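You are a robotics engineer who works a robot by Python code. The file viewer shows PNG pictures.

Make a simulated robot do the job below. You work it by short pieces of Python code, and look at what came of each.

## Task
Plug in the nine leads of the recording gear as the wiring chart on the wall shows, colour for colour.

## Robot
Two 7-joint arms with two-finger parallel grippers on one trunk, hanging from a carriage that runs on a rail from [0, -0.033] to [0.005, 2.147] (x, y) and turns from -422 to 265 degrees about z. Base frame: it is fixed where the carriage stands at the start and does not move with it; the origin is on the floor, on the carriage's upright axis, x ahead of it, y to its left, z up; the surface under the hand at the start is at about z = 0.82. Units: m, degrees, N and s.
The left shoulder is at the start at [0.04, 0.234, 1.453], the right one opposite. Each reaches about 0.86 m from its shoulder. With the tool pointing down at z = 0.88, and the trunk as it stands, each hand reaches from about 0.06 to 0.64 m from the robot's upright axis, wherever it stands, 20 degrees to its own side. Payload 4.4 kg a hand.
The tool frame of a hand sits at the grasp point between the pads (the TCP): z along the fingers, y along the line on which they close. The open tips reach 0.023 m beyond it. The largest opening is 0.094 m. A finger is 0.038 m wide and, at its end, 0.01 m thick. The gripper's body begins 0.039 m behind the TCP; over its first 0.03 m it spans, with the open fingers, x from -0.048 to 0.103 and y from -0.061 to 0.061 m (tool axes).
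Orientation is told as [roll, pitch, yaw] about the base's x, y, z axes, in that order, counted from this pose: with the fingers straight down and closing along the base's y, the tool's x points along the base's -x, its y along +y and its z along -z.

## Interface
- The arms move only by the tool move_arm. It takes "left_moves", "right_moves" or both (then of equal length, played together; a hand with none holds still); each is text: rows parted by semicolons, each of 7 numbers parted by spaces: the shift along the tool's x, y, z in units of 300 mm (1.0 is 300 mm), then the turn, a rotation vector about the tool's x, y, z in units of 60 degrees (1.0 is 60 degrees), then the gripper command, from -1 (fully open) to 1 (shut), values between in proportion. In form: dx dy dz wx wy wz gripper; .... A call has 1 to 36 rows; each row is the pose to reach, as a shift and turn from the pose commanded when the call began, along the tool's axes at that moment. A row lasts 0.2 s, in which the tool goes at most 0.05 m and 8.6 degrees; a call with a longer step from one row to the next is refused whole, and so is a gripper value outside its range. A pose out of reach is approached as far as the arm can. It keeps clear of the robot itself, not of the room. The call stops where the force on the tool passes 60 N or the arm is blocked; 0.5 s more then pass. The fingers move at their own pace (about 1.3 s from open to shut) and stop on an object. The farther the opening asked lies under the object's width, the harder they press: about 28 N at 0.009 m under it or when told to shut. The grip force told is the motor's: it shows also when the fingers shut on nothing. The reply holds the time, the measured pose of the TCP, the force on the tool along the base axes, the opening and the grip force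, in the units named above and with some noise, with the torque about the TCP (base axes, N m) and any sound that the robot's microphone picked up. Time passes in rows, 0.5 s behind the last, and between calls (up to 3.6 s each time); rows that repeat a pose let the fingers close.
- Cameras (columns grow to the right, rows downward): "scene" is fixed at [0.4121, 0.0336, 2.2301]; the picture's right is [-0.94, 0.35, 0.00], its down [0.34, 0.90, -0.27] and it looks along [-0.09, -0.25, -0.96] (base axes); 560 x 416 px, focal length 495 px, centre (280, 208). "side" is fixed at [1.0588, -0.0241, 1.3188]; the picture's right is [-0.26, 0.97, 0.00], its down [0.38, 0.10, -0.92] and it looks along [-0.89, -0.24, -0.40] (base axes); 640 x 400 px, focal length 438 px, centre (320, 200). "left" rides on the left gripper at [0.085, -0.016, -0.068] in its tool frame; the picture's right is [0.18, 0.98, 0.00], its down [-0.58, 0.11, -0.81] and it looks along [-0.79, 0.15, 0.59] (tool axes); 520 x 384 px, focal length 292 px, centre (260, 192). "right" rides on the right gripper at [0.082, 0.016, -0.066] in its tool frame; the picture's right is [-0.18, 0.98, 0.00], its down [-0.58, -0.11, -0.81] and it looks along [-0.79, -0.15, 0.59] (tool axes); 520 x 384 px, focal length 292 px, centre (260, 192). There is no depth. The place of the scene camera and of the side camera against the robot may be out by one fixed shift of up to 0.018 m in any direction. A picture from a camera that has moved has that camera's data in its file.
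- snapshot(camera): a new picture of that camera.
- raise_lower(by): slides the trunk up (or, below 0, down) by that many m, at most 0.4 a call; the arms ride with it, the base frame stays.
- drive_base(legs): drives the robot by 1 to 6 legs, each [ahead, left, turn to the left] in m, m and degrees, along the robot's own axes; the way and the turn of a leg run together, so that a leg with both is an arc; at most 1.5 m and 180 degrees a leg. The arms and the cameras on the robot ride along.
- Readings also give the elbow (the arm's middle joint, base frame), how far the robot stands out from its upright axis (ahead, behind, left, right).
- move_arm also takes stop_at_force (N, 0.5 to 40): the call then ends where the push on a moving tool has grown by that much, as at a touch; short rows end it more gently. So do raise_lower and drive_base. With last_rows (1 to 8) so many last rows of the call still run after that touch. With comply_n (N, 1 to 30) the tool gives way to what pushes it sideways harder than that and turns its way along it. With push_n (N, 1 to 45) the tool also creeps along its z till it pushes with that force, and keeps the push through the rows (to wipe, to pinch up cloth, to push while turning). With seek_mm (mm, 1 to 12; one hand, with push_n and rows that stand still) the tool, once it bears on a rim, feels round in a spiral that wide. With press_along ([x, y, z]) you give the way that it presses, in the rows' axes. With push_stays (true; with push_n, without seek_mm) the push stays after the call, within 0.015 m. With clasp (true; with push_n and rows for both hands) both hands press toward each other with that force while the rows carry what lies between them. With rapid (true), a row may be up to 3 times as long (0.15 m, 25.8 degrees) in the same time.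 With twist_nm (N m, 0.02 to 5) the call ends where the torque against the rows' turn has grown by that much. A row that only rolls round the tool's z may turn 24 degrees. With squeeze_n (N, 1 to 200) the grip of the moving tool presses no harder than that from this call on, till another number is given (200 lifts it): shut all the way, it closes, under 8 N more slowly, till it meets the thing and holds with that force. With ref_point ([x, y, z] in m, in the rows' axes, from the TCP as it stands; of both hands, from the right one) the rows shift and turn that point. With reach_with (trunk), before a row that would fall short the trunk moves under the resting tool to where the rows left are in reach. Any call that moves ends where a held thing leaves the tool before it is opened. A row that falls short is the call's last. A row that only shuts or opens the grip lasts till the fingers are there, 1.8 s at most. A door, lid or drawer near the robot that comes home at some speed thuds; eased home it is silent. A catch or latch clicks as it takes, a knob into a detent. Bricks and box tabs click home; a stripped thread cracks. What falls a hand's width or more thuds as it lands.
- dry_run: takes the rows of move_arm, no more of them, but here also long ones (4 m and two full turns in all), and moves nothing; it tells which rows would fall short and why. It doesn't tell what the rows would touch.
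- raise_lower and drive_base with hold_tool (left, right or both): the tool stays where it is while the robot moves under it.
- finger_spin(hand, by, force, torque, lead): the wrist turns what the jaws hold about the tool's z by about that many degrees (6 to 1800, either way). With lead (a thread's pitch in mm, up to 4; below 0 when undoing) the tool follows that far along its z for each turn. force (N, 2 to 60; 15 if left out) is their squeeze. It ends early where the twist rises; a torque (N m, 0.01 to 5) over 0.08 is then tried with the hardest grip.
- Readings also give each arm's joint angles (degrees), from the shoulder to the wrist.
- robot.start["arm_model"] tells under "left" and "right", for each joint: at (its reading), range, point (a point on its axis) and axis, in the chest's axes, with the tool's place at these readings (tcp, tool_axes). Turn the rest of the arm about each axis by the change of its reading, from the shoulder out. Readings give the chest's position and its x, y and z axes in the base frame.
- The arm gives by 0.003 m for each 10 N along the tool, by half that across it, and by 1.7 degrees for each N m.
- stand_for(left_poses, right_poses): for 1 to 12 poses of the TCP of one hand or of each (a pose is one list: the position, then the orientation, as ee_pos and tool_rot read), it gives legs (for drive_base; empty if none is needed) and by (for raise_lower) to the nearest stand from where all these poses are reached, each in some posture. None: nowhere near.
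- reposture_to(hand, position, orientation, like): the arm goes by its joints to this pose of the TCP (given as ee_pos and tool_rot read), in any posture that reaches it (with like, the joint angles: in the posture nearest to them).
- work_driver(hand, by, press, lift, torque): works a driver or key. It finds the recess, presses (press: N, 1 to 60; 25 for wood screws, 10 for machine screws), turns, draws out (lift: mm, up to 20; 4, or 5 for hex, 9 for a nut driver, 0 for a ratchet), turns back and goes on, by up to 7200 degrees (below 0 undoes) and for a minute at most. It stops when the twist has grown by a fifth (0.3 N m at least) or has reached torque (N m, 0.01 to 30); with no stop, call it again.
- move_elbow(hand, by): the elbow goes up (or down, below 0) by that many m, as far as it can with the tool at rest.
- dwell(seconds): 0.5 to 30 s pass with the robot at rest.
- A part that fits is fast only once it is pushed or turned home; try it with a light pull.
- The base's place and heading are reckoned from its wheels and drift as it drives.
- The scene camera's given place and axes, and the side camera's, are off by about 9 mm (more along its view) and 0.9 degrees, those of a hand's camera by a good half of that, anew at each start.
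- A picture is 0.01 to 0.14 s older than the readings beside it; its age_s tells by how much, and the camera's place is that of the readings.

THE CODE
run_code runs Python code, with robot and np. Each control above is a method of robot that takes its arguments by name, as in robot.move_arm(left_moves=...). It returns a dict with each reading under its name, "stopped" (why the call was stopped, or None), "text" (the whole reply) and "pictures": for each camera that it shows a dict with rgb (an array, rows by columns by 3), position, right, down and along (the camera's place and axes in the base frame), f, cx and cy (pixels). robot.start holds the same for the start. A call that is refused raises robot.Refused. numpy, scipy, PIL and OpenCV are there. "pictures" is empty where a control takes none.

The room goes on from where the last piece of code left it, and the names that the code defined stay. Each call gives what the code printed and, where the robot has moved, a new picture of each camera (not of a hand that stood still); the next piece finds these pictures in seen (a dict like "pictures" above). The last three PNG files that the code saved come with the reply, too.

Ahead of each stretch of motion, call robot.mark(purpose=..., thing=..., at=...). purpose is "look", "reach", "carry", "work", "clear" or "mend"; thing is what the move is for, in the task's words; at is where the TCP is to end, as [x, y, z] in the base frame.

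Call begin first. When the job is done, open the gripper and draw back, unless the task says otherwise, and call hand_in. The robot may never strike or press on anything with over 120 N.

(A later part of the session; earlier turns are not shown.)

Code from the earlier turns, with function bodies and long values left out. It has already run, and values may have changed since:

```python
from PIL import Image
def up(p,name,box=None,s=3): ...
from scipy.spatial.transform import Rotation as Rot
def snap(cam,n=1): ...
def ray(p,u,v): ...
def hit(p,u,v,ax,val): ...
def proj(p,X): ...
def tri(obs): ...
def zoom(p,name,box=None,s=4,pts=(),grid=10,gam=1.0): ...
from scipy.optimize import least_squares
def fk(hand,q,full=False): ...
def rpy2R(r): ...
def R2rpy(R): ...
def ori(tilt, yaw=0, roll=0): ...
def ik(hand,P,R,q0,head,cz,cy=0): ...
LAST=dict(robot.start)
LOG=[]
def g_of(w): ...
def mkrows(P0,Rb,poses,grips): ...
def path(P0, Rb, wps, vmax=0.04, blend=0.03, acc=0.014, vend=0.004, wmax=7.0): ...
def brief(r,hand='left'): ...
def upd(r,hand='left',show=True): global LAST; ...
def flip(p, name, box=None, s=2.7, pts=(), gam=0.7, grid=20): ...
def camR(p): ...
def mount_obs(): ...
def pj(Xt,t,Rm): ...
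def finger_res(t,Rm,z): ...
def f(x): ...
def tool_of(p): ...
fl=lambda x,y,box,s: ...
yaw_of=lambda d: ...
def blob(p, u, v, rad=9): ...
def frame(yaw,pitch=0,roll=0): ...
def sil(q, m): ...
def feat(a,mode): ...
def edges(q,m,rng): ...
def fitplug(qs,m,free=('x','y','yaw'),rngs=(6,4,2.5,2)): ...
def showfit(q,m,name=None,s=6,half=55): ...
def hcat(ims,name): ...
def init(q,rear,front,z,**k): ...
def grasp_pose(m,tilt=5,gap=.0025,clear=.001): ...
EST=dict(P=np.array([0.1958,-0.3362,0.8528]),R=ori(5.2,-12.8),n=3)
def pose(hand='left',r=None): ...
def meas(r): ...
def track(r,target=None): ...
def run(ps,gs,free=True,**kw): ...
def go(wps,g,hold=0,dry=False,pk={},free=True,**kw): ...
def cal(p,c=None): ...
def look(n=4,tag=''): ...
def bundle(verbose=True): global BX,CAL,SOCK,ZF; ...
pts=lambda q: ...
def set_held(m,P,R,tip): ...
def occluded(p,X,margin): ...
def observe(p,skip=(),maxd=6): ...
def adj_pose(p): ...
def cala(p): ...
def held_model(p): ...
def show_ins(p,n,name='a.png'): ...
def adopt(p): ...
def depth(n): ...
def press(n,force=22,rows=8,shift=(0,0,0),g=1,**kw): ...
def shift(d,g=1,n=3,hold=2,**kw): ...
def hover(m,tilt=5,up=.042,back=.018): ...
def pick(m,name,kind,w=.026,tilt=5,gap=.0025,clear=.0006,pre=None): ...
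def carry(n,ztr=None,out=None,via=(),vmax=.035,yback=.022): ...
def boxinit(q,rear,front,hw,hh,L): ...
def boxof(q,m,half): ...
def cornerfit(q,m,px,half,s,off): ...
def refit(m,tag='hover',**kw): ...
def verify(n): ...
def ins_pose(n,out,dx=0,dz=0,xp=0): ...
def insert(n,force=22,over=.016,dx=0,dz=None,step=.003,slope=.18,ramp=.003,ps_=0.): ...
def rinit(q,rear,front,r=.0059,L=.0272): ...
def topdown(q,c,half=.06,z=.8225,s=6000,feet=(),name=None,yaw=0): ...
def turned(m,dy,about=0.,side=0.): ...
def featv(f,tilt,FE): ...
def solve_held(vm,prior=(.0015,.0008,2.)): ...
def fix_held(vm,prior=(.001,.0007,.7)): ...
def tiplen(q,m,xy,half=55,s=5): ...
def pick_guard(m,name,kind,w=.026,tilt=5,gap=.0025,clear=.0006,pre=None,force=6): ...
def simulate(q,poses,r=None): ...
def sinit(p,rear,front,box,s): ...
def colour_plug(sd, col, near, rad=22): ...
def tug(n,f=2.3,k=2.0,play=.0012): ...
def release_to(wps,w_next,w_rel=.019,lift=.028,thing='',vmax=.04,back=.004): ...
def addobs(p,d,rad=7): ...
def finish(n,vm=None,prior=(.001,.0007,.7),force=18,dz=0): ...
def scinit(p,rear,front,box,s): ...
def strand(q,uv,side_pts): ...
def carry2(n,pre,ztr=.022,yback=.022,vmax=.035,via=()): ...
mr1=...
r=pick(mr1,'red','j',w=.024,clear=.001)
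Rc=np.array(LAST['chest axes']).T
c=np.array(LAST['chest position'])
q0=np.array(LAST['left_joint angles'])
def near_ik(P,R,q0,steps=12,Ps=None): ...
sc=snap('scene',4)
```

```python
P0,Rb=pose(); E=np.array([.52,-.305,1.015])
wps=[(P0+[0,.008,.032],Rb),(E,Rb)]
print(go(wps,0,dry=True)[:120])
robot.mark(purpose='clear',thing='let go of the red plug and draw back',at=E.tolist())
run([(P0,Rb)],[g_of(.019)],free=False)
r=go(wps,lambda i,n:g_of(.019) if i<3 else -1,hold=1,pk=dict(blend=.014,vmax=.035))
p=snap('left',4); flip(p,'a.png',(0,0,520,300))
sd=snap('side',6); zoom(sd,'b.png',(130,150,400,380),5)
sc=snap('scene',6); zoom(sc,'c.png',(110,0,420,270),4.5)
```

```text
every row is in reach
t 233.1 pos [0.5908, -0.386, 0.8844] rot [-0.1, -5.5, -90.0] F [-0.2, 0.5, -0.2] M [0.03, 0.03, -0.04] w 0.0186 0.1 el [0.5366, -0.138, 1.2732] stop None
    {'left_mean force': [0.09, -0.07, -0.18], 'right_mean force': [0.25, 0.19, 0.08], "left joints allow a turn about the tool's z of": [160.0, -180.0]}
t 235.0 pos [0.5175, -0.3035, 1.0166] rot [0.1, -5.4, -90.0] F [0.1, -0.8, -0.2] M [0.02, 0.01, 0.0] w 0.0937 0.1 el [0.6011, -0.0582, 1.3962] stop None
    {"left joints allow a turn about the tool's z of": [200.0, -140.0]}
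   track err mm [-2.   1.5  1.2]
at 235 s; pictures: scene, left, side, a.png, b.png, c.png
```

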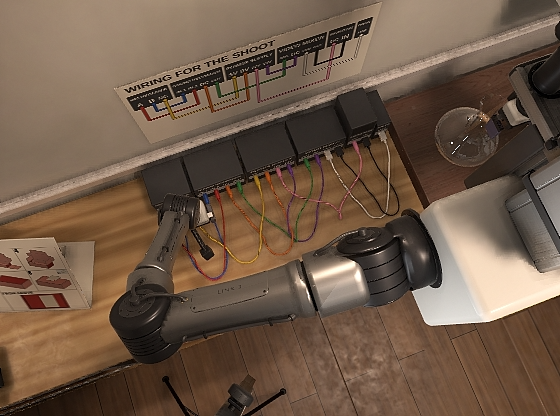

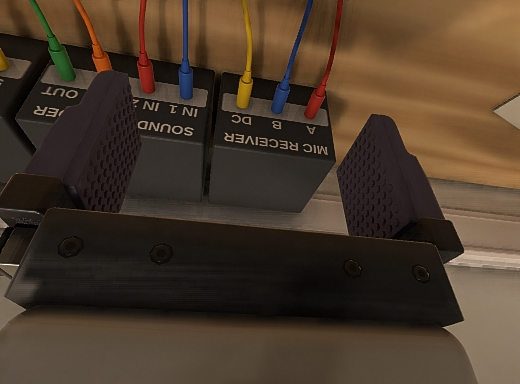

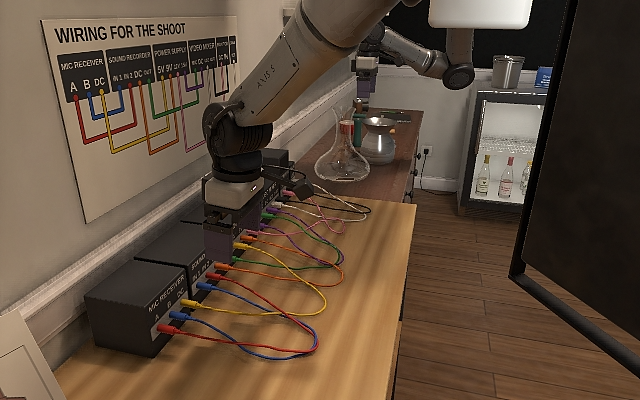

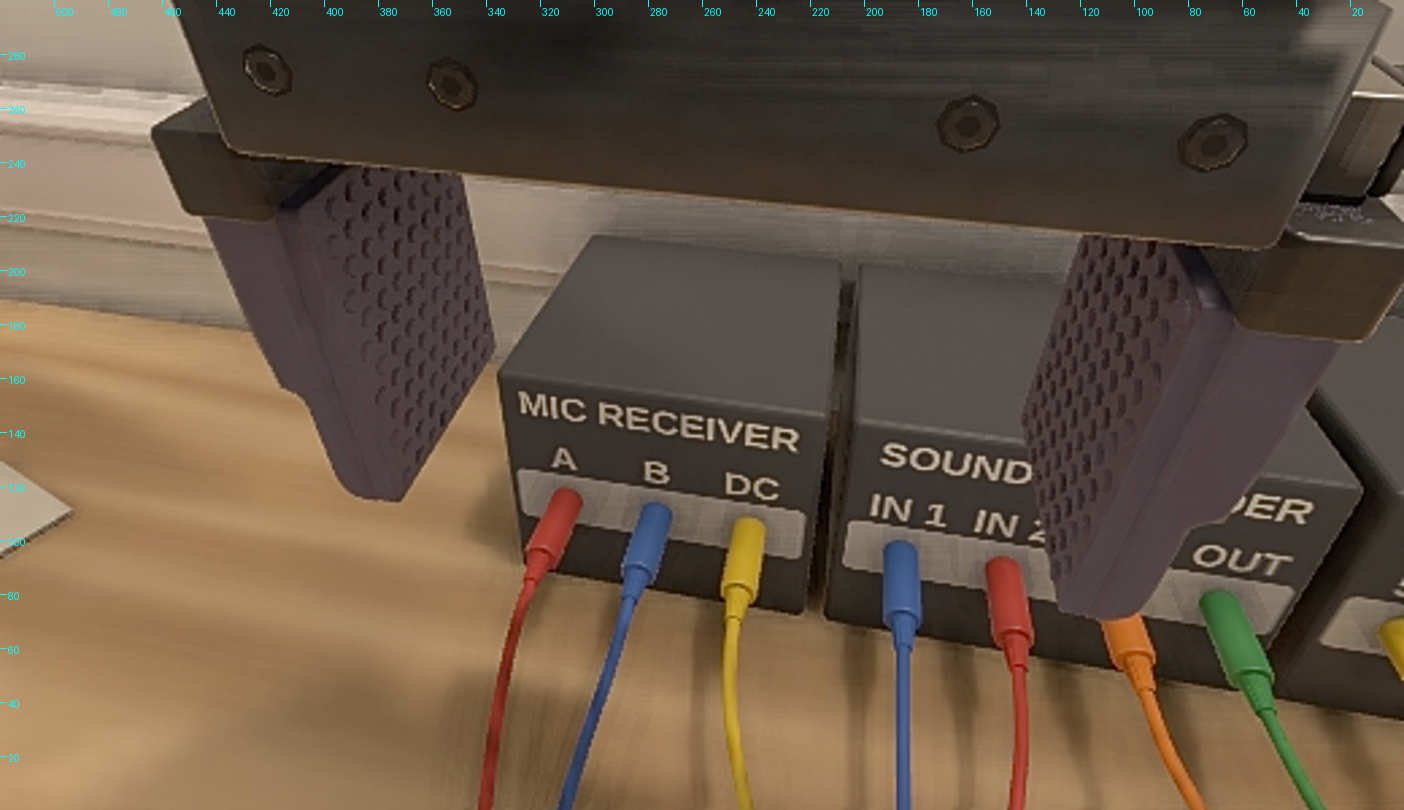

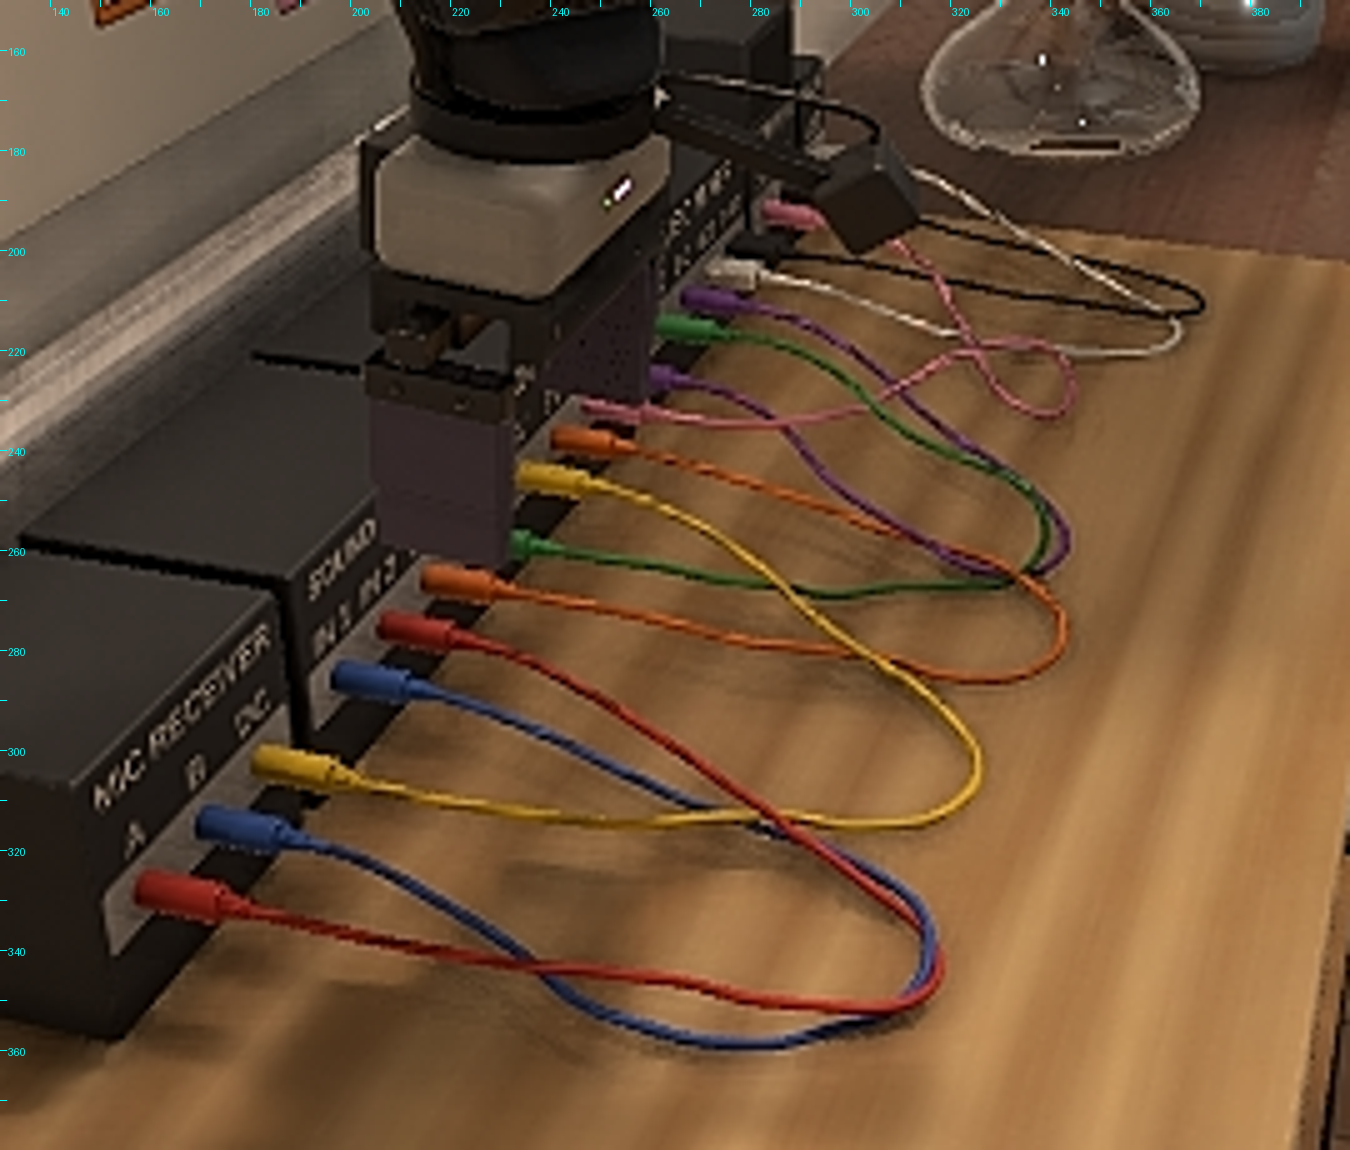

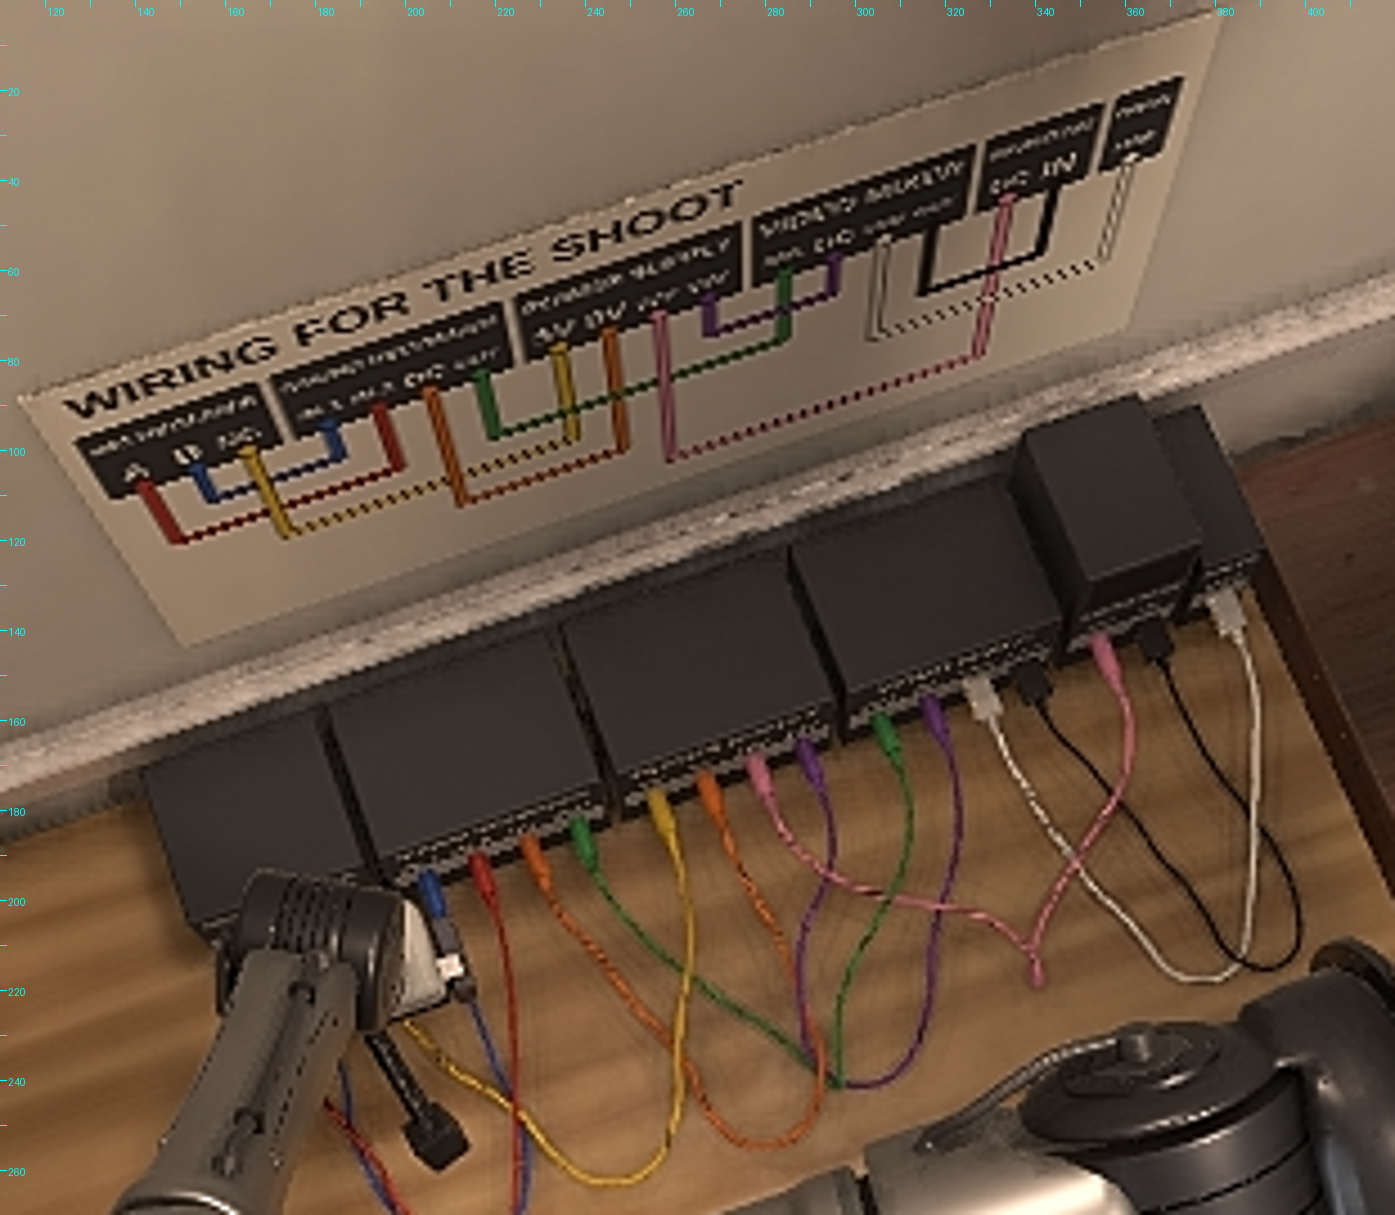

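```python
a0=robot.start['pictures']['scene']['rgb']; b0=robot.start['pictures']['side']['rgb']
Image.fromarray(np.hstack([a0,sc['rgb']]).astype(np.uint8)).save('a.png')
Image.fromarray(np.hstack([b0,sd['rgb']]).astype(np.uint8)).save('b.png')
zoom(sc,'c.png',(265,120,395,195),10)
```

```text
at 235 s; pictures: a.png, b.png, c.png
```

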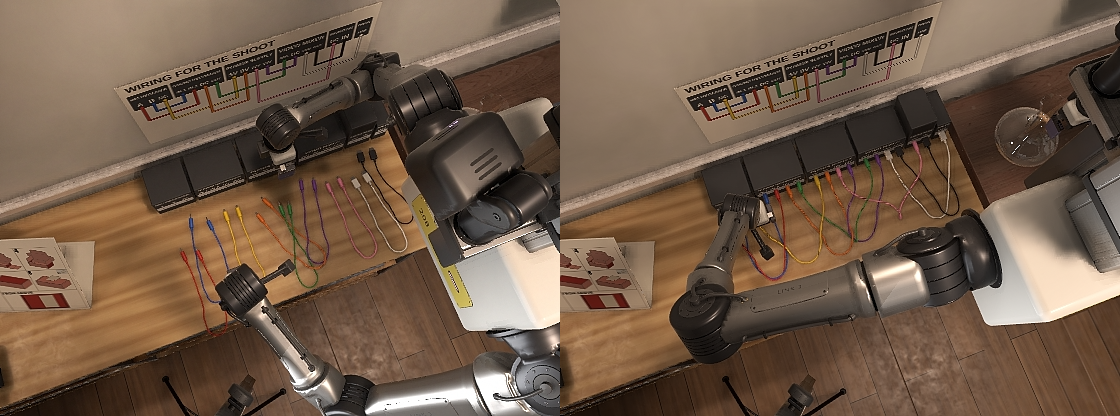

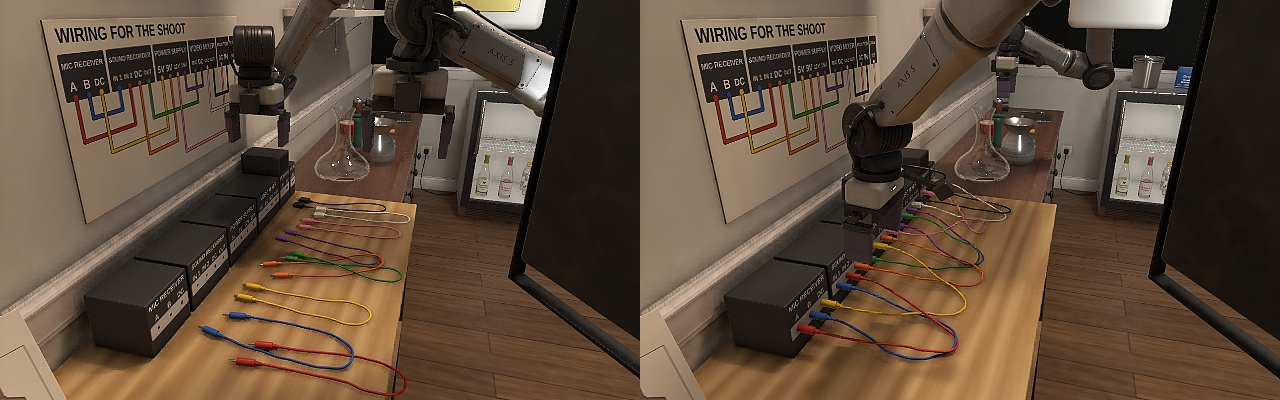

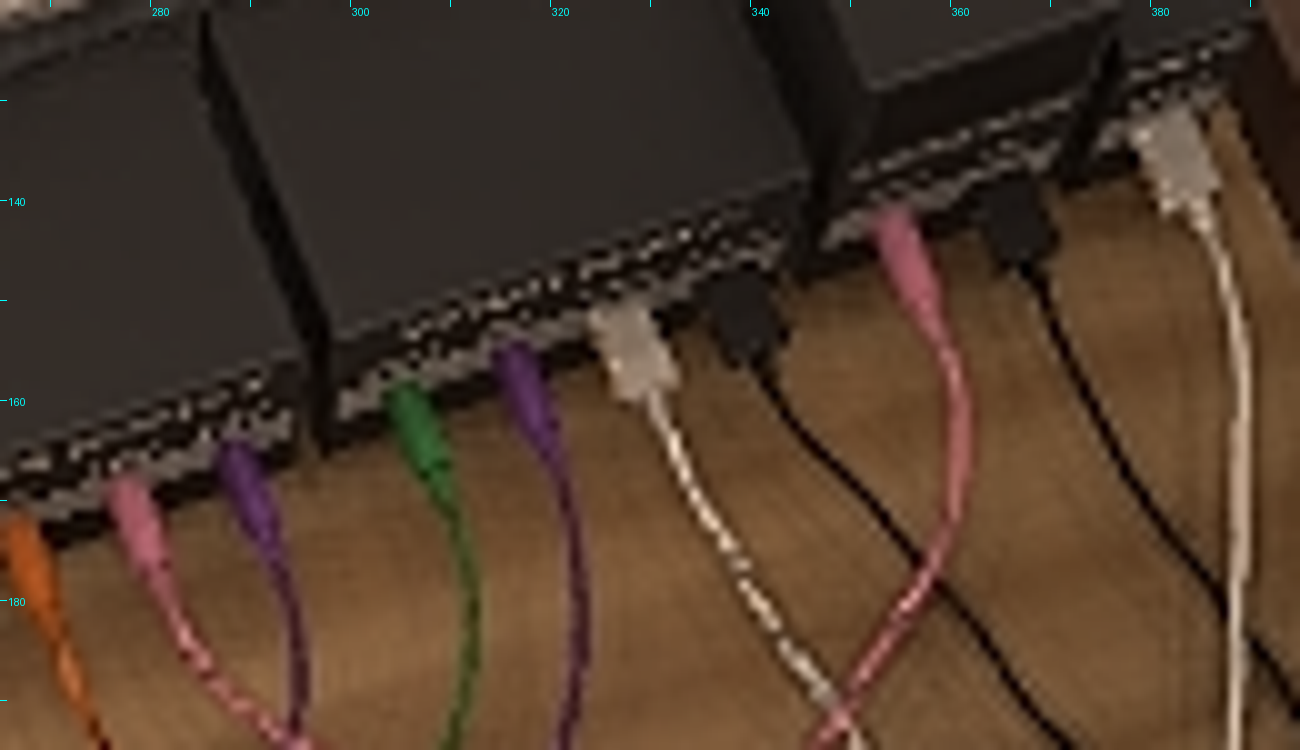

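Request:
hand_in()

```text
Handed in.
```

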